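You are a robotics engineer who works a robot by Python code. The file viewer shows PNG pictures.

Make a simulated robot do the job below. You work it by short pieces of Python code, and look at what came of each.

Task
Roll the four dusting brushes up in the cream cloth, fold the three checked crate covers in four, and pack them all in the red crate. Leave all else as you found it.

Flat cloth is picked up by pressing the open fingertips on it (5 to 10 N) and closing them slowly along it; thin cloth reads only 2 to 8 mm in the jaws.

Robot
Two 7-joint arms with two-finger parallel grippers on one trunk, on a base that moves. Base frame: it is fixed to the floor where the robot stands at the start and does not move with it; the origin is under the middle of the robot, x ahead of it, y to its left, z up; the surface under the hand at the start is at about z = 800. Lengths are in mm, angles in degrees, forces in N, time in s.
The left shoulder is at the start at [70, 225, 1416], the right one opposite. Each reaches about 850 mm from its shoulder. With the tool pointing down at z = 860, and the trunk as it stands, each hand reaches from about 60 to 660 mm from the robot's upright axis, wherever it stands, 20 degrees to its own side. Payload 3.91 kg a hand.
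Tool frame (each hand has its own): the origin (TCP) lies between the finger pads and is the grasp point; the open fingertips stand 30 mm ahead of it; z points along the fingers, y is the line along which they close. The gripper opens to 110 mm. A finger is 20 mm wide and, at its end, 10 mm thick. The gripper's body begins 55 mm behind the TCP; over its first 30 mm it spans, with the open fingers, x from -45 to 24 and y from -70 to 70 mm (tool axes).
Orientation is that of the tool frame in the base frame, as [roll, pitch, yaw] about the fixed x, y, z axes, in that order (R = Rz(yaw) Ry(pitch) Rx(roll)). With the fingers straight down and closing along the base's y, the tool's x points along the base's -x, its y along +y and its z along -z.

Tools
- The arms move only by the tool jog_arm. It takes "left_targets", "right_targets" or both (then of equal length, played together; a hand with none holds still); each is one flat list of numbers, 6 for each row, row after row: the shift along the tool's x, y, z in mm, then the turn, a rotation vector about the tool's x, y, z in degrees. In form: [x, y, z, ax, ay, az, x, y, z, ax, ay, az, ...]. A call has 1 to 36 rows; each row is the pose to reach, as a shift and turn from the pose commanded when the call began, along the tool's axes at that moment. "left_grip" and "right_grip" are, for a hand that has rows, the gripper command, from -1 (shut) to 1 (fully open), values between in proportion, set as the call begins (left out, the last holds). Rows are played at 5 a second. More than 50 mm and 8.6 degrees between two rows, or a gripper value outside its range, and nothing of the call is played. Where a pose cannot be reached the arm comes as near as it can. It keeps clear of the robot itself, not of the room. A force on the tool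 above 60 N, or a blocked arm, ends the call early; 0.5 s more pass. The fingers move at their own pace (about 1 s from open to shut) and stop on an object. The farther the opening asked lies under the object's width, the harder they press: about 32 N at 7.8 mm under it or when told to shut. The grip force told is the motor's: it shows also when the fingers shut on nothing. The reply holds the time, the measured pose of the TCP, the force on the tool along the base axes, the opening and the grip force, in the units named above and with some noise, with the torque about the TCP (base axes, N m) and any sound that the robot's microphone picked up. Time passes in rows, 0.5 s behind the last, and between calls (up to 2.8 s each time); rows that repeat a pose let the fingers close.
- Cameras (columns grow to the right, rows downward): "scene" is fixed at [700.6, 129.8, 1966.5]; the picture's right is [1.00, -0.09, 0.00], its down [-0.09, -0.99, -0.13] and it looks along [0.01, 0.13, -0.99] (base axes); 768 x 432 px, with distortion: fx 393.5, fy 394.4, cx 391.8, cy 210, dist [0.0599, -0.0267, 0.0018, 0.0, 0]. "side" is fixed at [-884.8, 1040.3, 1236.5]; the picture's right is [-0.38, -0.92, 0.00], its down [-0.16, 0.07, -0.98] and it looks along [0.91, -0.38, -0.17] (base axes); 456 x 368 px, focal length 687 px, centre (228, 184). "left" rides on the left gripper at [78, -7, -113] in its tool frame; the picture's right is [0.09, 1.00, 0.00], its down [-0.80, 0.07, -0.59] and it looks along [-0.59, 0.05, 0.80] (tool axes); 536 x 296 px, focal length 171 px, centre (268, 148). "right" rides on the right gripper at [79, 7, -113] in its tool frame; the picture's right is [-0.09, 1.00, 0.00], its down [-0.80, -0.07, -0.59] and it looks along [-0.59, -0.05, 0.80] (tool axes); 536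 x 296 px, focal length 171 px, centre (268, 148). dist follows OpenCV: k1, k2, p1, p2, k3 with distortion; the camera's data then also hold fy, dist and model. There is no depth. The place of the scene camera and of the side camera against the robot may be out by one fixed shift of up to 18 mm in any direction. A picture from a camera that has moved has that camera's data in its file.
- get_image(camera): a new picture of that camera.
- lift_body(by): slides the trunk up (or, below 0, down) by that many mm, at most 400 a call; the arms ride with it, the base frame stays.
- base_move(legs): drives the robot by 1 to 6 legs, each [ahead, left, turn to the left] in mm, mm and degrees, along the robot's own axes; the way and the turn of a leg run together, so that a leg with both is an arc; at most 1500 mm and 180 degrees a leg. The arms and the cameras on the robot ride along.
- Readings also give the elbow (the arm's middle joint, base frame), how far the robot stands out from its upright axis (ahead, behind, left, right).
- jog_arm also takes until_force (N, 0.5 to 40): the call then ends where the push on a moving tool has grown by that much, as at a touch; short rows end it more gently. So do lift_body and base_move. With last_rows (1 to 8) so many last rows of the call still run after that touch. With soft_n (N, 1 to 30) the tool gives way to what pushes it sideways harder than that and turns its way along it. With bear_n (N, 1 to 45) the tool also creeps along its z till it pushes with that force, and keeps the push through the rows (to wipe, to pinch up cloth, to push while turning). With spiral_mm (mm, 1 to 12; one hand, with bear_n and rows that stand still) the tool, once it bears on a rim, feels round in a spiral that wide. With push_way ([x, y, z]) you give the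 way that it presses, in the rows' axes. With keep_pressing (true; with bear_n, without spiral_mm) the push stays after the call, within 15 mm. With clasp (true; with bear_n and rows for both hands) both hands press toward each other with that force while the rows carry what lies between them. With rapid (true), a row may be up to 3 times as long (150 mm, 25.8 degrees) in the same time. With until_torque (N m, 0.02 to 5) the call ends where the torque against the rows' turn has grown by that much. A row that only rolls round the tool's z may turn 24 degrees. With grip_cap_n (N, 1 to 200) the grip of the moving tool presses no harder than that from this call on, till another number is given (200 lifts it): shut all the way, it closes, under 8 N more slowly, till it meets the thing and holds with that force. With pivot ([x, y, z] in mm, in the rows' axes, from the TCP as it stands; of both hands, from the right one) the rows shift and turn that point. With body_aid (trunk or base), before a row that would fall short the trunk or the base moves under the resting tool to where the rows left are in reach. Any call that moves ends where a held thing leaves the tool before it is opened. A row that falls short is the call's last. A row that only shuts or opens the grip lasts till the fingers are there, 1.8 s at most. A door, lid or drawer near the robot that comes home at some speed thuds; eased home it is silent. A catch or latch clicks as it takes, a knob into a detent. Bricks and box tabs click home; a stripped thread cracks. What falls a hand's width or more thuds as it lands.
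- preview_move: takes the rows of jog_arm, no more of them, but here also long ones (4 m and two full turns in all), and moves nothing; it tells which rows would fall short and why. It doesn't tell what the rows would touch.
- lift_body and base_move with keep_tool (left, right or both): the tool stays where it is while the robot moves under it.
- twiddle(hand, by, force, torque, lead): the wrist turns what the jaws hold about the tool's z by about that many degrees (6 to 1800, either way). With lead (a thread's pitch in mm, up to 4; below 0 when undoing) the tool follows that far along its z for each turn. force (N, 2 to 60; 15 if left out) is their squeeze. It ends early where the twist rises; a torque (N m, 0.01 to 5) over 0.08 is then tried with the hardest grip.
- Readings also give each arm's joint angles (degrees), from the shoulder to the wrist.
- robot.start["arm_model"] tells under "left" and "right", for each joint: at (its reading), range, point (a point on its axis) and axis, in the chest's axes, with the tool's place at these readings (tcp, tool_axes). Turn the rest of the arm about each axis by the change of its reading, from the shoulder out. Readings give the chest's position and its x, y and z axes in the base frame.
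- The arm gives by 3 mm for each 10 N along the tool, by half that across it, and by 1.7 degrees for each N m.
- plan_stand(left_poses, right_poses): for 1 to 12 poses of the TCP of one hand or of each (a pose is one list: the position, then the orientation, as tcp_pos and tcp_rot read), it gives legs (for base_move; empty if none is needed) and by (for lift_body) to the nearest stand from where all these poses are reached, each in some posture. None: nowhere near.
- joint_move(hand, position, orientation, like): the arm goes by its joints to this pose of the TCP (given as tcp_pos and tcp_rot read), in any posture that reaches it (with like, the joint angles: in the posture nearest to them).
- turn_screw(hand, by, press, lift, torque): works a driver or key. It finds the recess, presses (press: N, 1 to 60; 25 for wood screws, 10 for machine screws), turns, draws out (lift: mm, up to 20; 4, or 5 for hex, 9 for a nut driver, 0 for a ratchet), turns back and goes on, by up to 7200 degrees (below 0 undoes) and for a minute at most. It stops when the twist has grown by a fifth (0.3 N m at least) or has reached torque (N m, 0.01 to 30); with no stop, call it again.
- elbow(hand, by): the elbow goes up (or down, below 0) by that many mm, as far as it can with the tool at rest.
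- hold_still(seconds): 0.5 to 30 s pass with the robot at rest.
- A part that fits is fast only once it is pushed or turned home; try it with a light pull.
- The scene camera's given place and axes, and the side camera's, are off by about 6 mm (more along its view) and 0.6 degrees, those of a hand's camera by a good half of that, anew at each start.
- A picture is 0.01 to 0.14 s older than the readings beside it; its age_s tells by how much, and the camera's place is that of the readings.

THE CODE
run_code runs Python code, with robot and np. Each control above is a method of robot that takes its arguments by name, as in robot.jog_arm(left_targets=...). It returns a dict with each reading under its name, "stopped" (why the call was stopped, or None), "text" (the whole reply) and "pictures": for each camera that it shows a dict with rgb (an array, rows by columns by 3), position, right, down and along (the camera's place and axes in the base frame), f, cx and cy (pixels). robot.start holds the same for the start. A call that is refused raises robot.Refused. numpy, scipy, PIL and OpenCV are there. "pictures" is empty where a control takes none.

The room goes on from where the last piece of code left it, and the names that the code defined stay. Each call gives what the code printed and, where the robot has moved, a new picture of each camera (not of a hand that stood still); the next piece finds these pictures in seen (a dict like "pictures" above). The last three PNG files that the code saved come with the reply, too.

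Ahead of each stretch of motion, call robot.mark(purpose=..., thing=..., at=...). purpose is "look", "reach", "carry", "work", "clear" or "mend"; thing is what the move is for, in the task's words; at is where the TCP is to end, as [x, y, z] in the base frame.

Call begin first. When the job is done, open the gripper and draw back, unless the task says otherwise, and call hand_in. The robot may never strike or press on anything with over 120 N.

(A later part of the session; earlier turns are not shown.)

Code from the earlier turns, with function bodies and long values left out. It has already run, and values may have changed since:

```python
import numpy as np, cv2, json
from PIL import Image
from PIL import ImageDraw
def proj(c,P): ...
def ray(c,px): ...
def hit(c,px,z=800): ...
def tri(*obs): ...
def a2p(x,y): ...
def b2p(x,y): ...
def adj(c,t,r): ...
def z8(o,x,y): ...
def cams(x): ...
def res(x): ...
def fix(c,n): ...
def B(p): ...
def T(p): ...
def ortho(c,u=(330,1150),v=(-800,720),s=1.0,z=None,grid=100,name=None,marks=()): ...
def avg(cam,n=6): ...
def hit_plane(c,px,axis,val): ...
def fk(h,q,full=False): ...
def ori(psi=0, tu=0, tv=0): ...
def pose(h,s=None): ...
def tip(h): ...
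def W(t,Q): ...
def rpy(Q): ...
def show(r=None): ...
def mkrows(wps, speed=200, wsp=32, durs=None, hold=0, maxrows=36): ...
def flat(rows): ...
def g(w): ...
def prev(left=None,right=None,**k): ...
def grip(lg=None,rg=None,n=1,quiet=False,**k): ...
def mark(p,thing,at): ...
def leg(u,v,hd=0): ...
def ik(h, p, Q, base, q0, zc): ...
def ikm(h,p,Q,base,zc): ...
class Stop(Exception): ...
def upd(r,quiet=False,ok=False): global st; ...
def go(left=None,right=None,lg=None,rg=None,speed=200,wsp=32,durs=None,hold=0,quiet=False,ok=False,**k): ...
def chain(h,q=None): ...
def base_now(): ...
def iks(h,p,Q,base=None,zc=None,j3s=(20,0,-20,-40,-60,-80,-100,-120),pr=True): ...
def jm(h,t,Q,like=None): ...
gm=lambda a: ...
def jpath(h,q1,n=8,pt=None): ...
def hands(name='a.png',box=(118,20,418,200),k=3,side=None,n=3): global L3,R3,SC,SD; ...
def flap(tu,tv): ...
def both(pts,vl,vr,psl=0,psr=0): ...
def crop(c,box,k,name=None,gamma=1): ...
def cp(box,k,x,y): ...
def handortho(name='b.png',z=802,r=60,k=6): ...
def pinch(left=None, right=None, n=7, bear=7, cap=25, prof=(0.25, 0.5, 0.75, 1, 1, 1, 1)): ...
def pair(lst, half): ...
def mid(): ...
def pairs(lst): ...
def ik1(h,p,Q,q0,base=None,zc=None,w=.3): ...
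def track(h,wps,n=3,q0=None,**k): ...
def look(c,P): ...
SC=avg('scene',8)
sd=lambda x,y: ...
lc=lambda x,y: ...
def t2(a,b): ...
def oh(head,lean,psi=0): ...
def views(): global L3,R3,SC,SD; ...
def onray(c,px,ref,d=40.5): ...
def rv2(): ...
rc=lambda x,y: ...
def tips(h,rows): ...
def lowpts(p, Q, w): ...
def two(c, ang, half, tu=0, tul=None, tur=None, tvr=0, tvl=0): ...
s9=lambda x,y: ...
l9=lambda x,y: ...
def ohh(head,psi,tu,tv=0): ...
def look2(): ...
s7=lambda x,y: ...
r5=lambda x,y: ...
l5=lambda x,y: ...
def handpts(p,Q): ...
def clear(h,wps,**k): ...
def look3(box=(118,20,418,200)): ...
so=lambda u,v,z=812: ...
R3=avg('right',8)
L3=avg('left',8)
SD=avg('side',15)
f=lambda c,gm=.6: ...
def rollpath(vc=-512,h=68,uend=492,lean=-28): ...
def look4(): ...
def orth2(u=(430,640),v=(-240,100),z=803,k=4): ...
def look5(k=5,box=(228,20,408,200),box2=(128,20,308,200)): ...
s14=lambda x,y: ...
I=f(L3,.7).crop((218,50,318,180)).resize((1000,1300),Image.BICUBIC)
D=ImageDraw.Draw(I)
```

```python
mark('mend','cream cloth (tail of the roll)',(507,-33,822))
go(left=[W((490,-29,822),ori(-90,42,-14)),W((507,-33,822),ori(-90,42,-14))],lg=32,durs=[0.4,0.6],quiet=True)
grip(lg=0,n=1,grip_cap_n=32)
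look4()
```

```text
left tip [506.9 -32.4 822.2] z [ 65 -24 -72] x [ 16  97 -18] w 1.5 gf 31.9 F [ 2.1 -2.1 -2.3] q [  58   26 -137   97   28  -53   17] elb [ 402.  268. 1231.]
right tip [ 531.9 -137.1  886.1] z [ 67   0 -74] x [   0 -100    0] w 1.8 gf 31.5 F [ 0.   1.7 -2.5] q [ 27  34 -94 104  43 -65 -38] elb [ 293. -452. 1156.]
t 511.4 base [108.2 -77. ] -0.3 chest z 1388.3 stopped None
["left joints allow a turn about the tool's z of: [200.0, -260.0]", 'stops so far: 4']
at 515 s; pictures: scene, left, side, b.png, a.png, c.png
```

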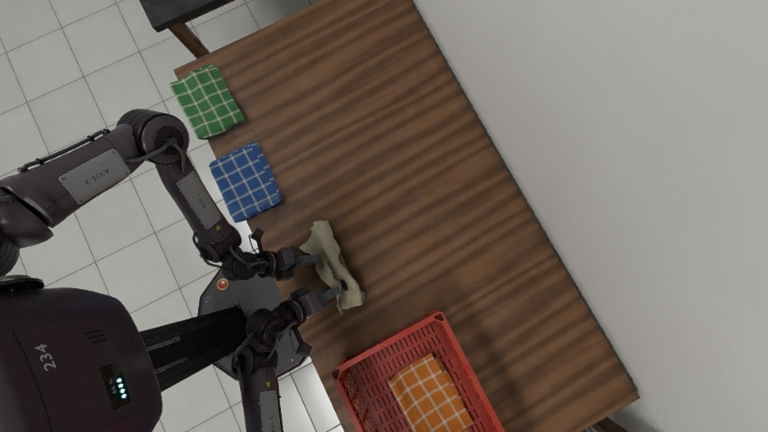

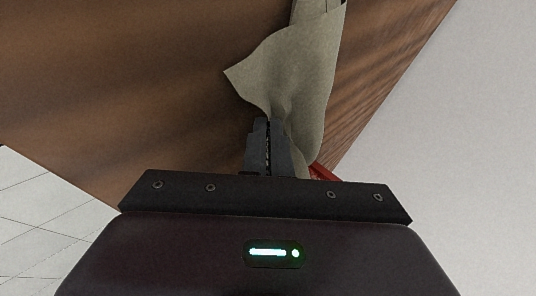

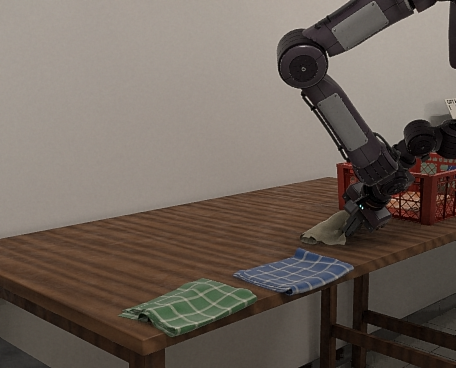

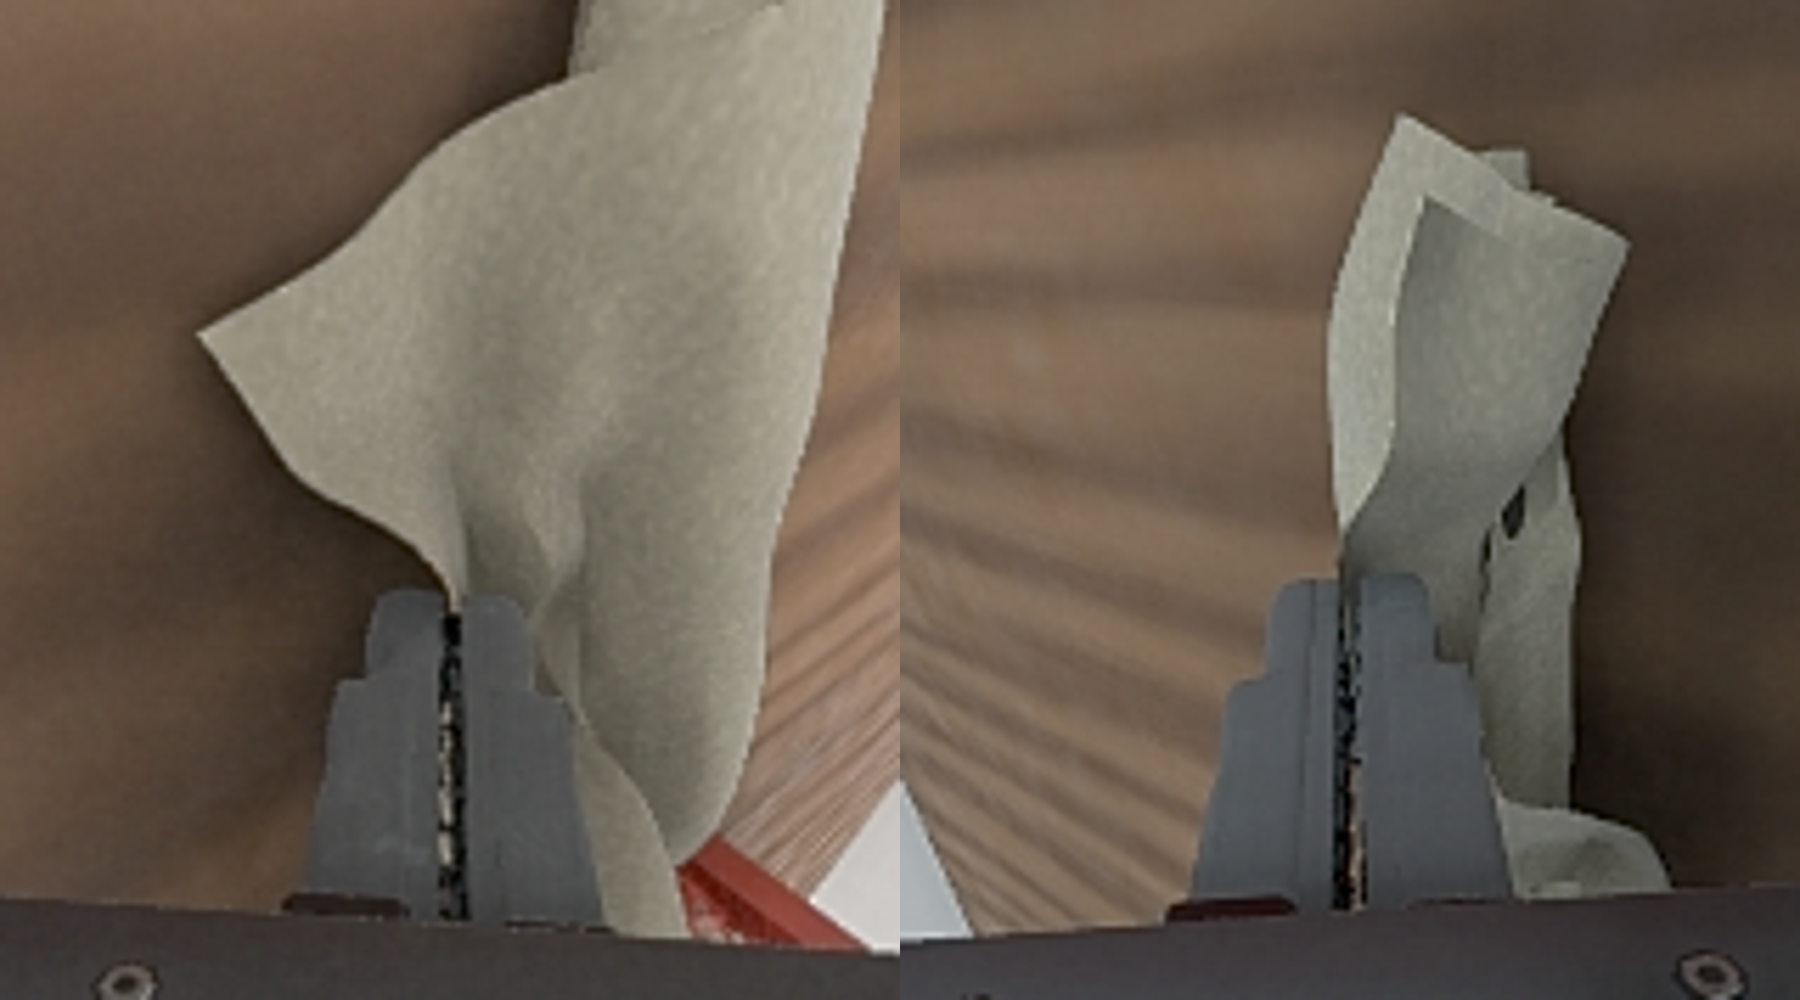

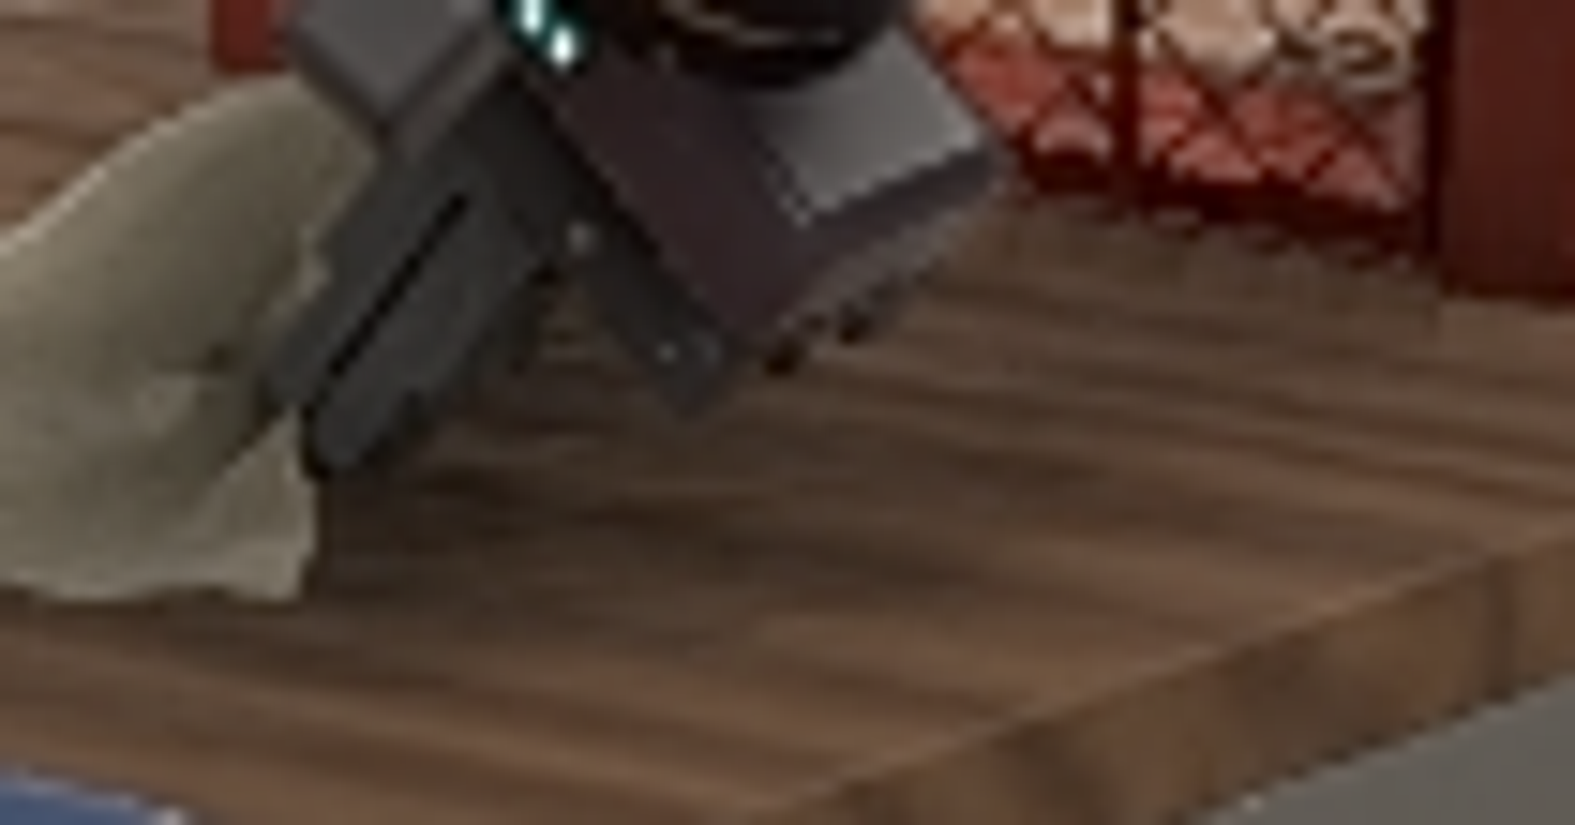

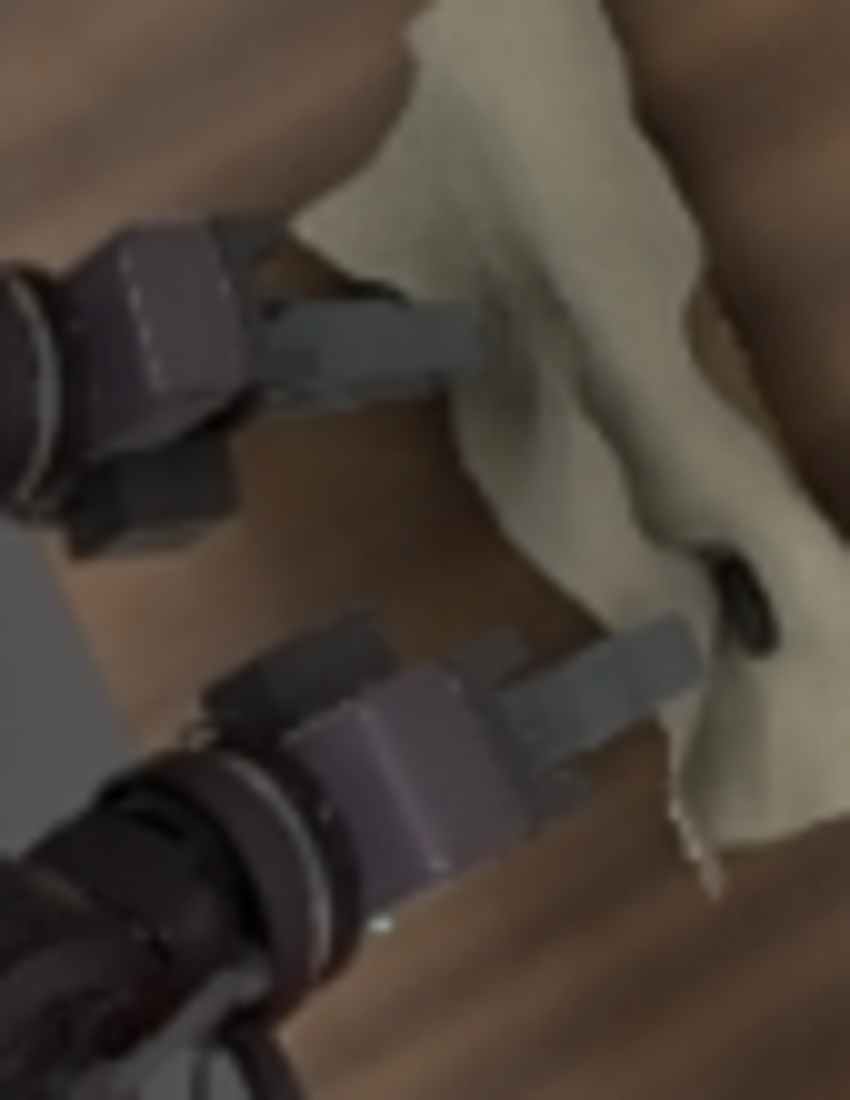

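```python
mark('mend','cream cloth (tail of the roll)',(556,-8,897))
go(left=[W((512,-20,858),ori(-90,40,-11)),W((532,-10,886),ori(-90,37,-7)),W((556,-8,897),ori(-90,33,-6))],
   right=[W((536,-137,888),ori(90,40,0)),W((542,-137,892),ori(90,37,0)),W((556,-137,897),ori(90,33,0))],durs=[0.6,0.6,0.6])
look4()
```

```text
left tip [556.3  -8.2 896.6] z [ 54 -10 -84] x [ 6 99 -9] w 1.5 gf 31.7 F [ 1.1 -0.8 -0.2] q [ 49  41 -95 107 -23 -58  25] elb [ 356.  329. 1229.]
right tip [ 555.4 -136.9  897.3] z [ 54   0 -84] x [   0 -100    0] w 1.8 gf 32.0 F [-0.5  2.  -1.2] q [ 14  31 -65 106  13 -70 -34] elb [ 249. -442. 1133.]
t 517.3 base [108.1 -77. ] -0.3 chest z 1388.5 stopped None
["left joints allow a turn about the tool's z of: [250.0, -260.0]", "right joints allow a turn about the tool's z of: [150.0, -270.0]", 'stops so far: 4']
at 518 s; pictures: scene, right, left, side, b.png, a.png, c.png
```

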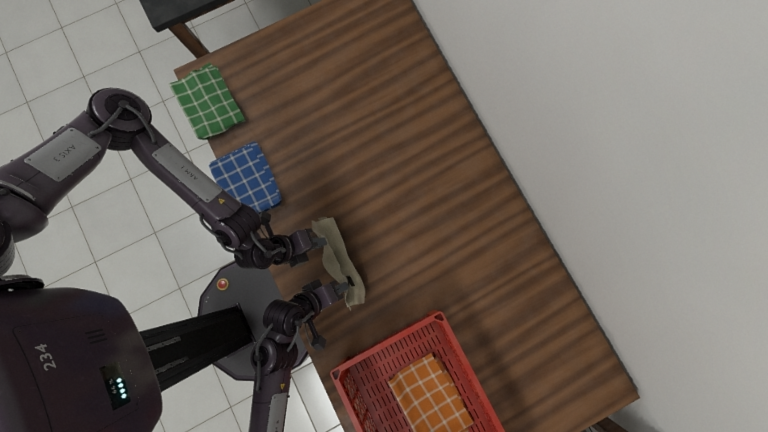

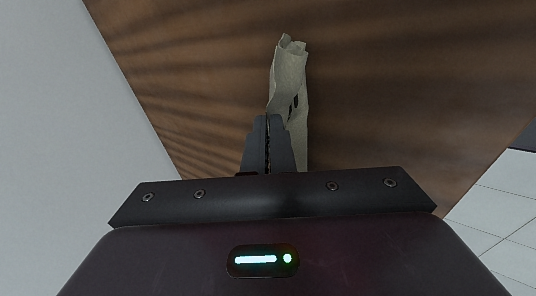

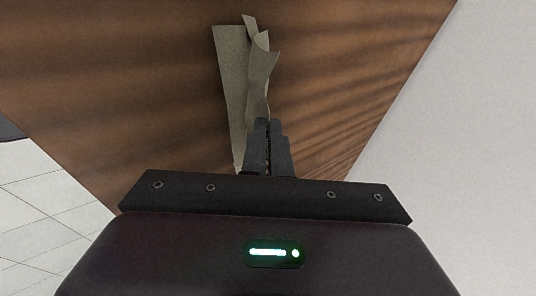

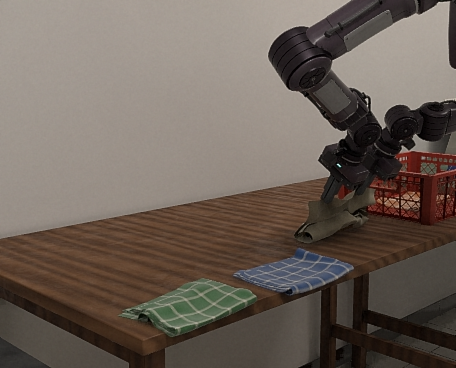

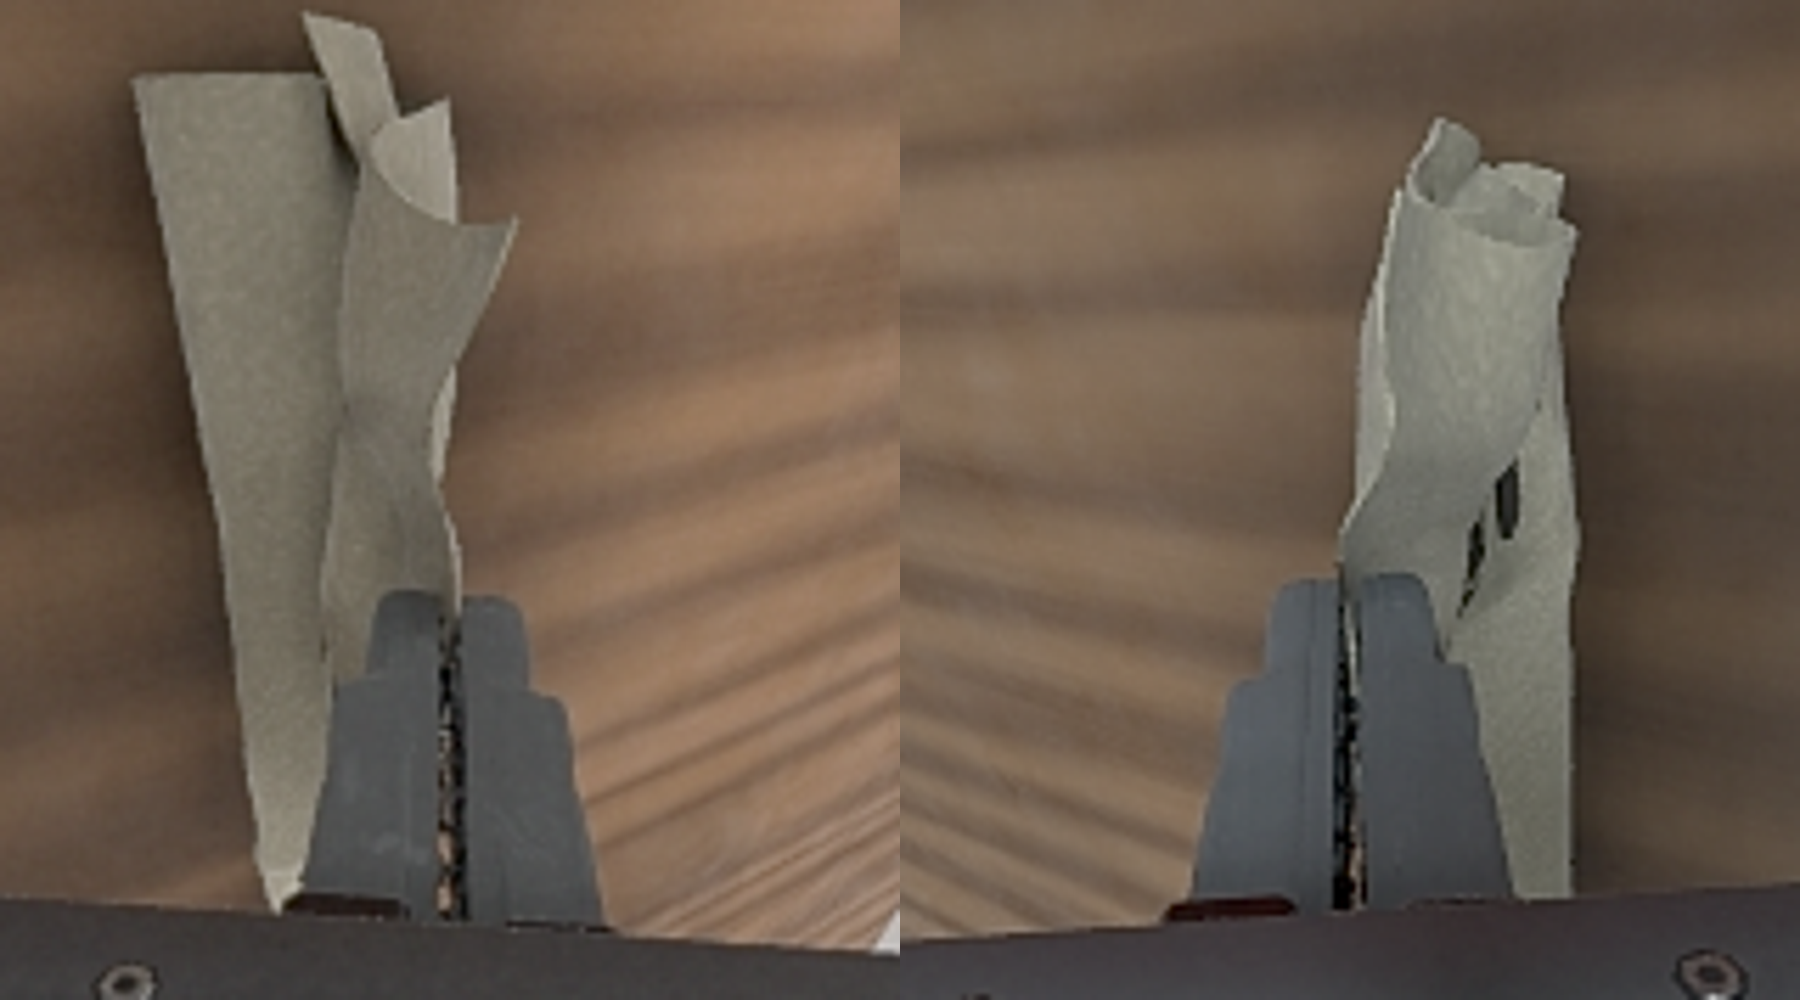

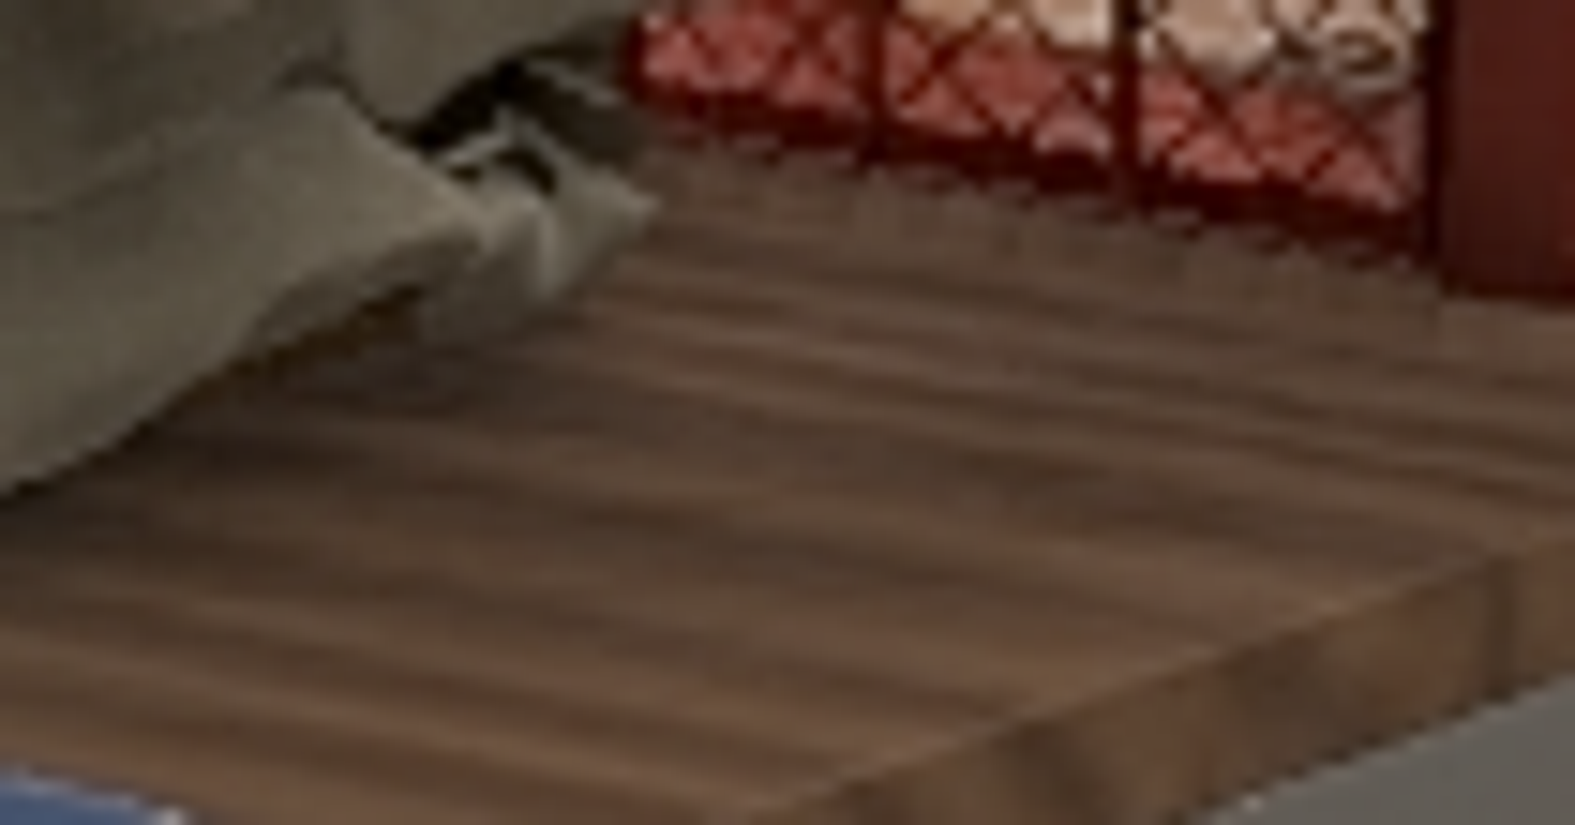

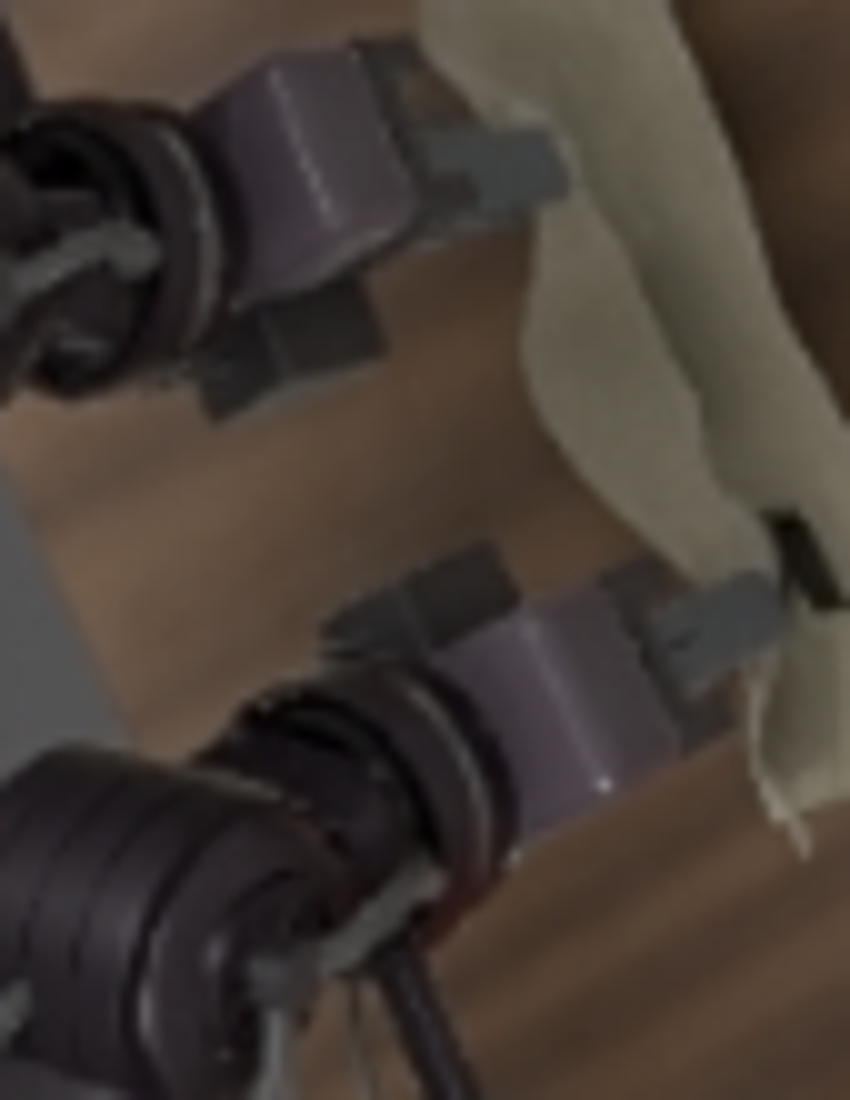

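```python
def look6(sd=(285,175,395,255),sc=(295,205,385,320)):
    crop(SD,sd,14,'a.png',gamma=.65)
    crop(SC,sc,10,'c.png',gamma=.75)
look6()
crop(R3,(255,25,325,150),9,'b.png',gamma=.65)
```

```text
at 518 s; pictures: a.png, c.png, b.png
```

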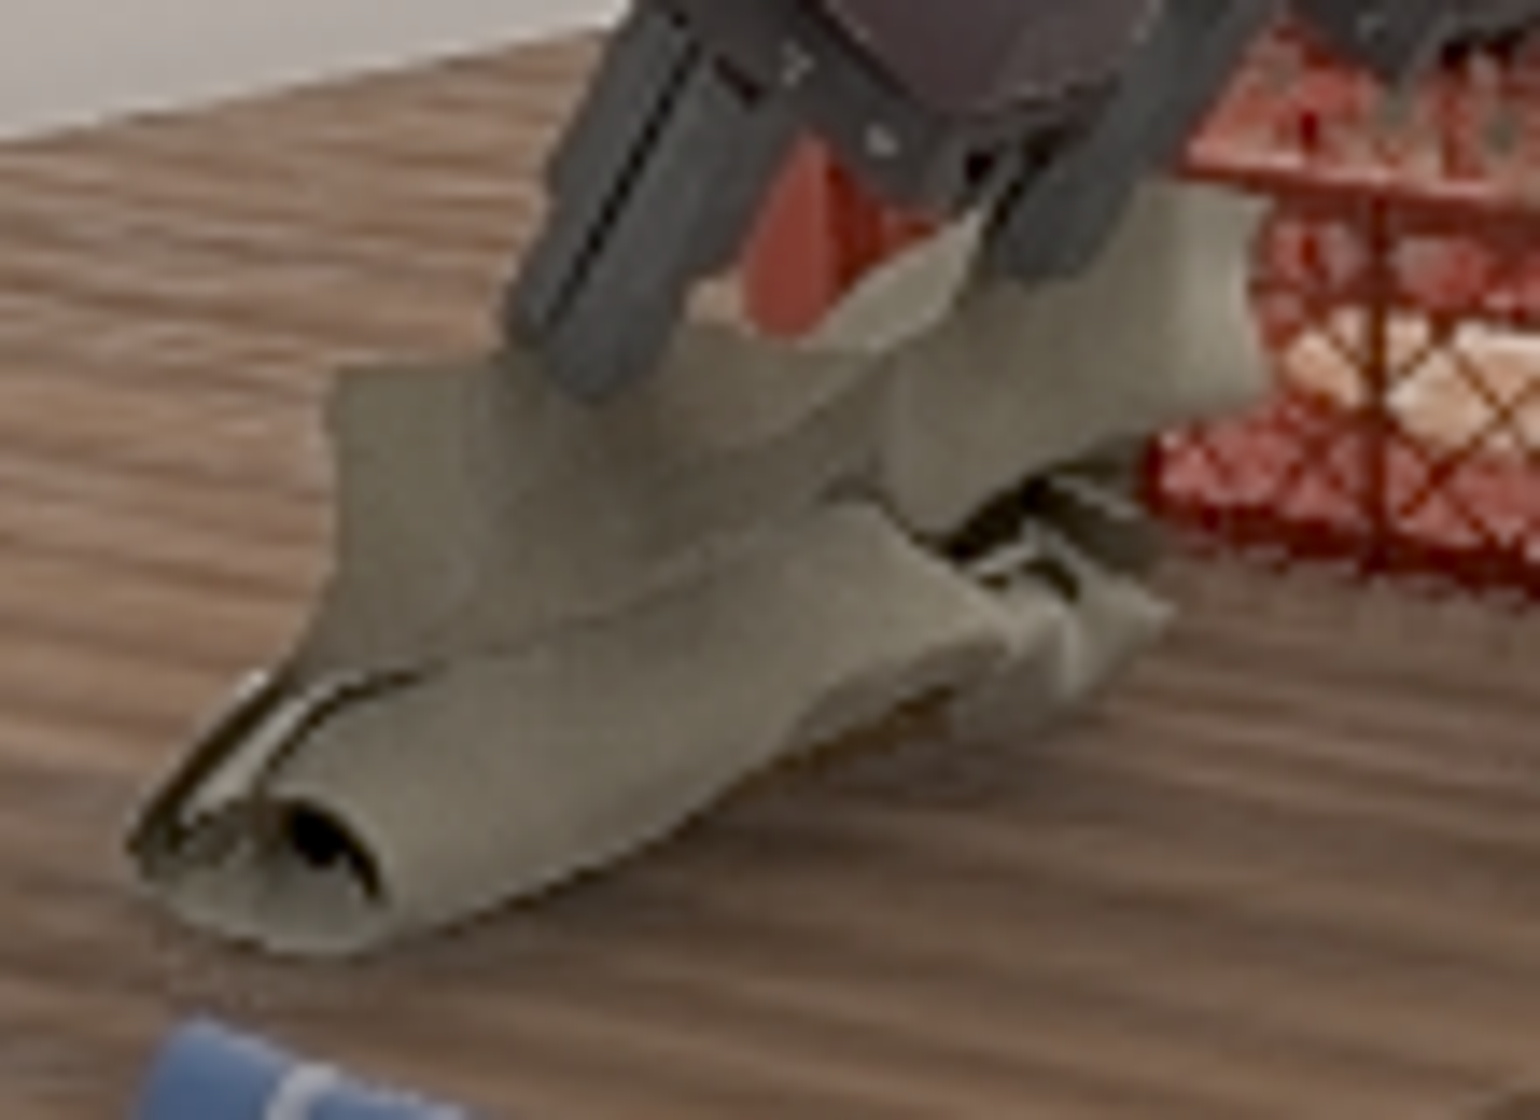

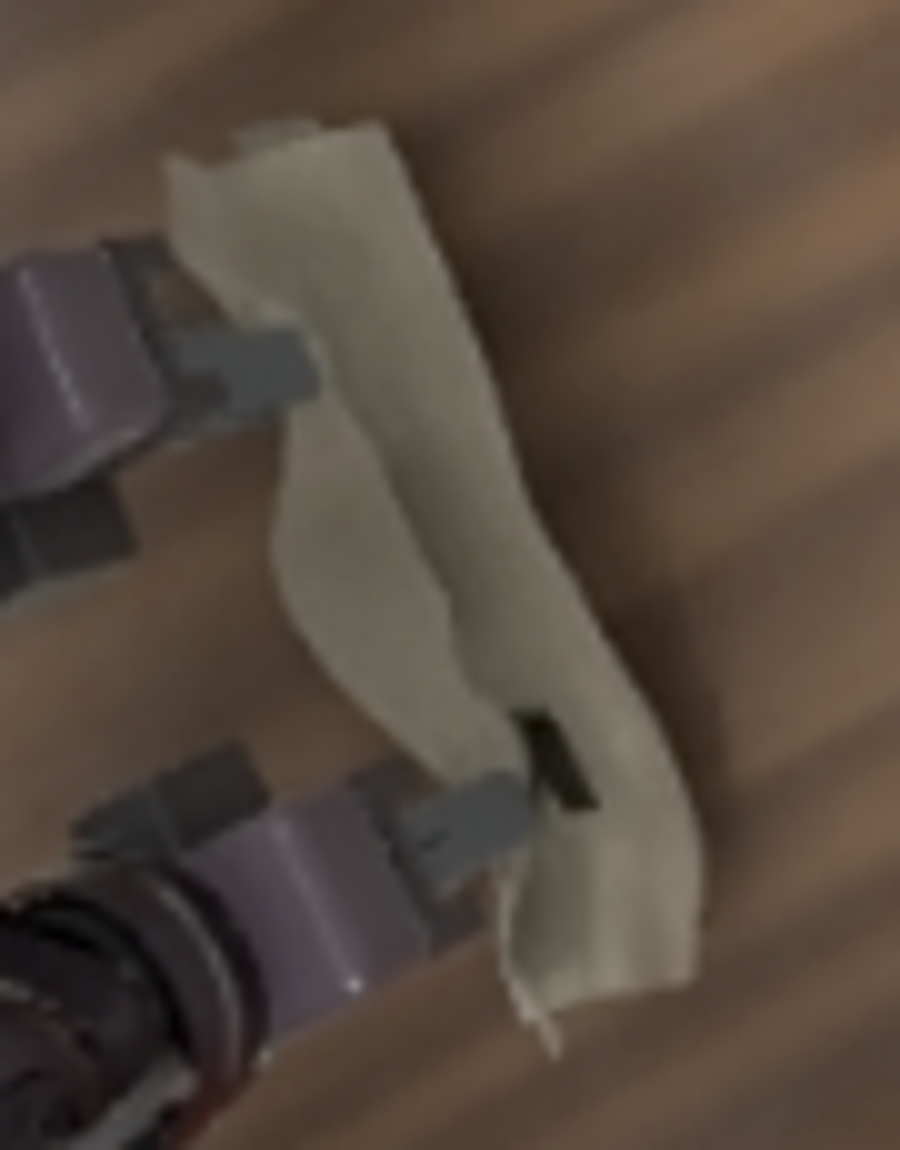

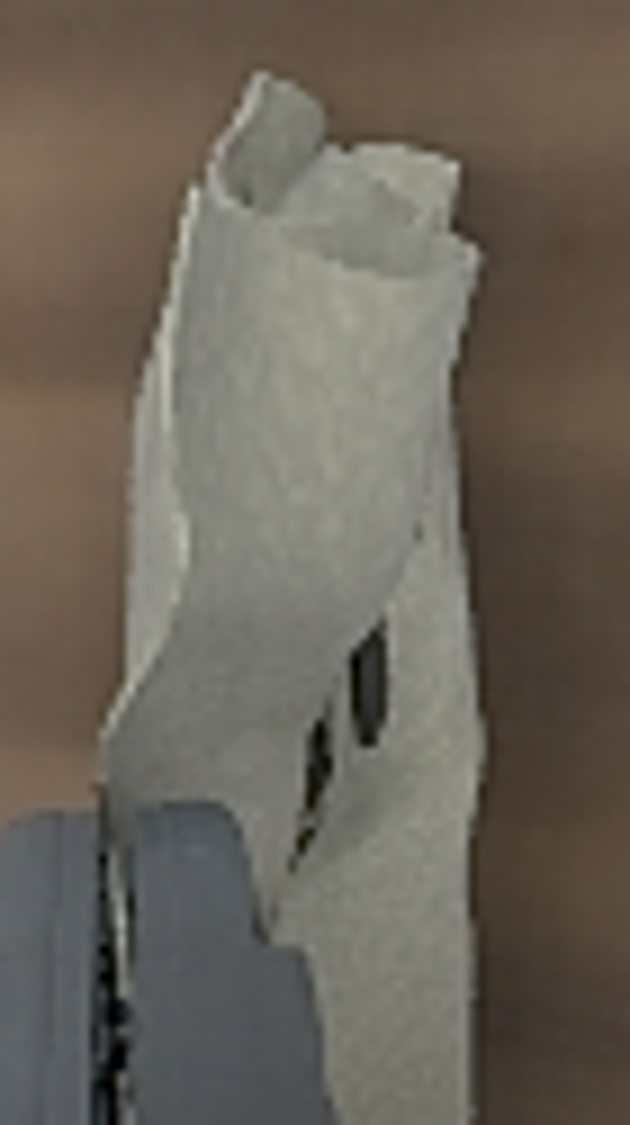

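```python
print('oval',t2((R3,(295.6,100)),(SD,(359.5,215.2))))
print('crease patch',t2((R3,(289.5,110)),(SD,(355,212.5))))
for z in (830,840,850,860):
    print(z,[np.round(T(hit(SC,(295+x/10-.5,205+y/10-.5),z))) for x,y in ((530,712),(580,808))])
for v in (-90,-100,-110,-120):
    print(v,np.round(hit_plane(SD,(285+850/14-.5,175+495/14-.5),1,v)),np.round(hit_plane(SD,(285+990/14-.5,175+620/14-.5),1,v)),np.round(hit_plane(SD,(285+900/14-.5,175+715/14-.5),1,v)))
```

```text
oval (array([ 552., -143.,  840.]), array([3.4, 3.4]))
crease patch (array([ 557., -132.,  847.]), array([2.2, 2.2]))
830 [array([ 567., -116.,  830.]), array([ 567., -146.,  830.])]
840 [array([ 568., -116.,  840.]), array([ 569., -146.,  840.])]
850 [array([ 569., -116.,  850.]), array([ 570., -146.,  850.])]
860 [array([ 570., -117.,  860.]), array([ 571., -146.,  860.])]
-90 [555. -90. 859.] [524. -90. 842.] [543. -90. 821.]
-100 [ 562. -100.  857.] [ 531. -100.  839.] [ 550. -100.  818.]
-110 [ 569. -110.  854.] [ 538. -110.  836.] [ 557. -110.  816.]
-120 [ 576. -120.  852.] [ 545. -120.  833.] [ 564. -120.  813.]
at 518 s; pictures: none, as the robot has not moved
```

```python
mark('mend','cream cloth (tail of the roll)',(612,-138,864))
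L=[W((585,-7,890),ori(-90,20,-7)),W((622,-7,864),ori(-90,8,-8))]
R=[W((583,-137,887),ori(90,18,3)),W((610,-138,864),ori(90,3,6))]
go(left=L,right=R,durs=[0.7,0.8])
views();look6()
I=Image.new('RGB',(1800,1000))
I.paste(f(L3,.7).crop((188,2,348,180)).resize((900,1000),Image.BICUBIC),(0,0))
I.paste(f(R3,.7).crop((208,12,368,190)).resize((900,1000),Image.BICUBIC),(900,0));I.save('b.png')
```

```text
left tip [621.6  -7.2 864.6] z [ 14 -14 -98] x [  2  99 -14] w 1.5 gf 32.6 F [ 0.9 -1.5  0.2] q [ 51  25 -75  73 -61 -30  32] elb [ 398.  257. 1217.]
right tip [ 610.4 -137.7  863.4] z [  5  10 -99] x [  1 -99 -10] w 1.8 gf 31.9 F [-1.7  1.5 -0.3] q [ 12  -6 -11  77 -26 -85 -52] elb [ 257. -268. 1101.]
t 519.6 base [108.1 -77. ] -0.3 chest z 1388.5 stopped None
["left joints allow a turn about the tool's z of: [250.0, -250.0]", "right joints allow a turn about the tool's z of: [70.0, -250.0]", 'stops so far: 4']
at 522 s; pictures: scene, right, left, side, a.png, c.png, b.png
```

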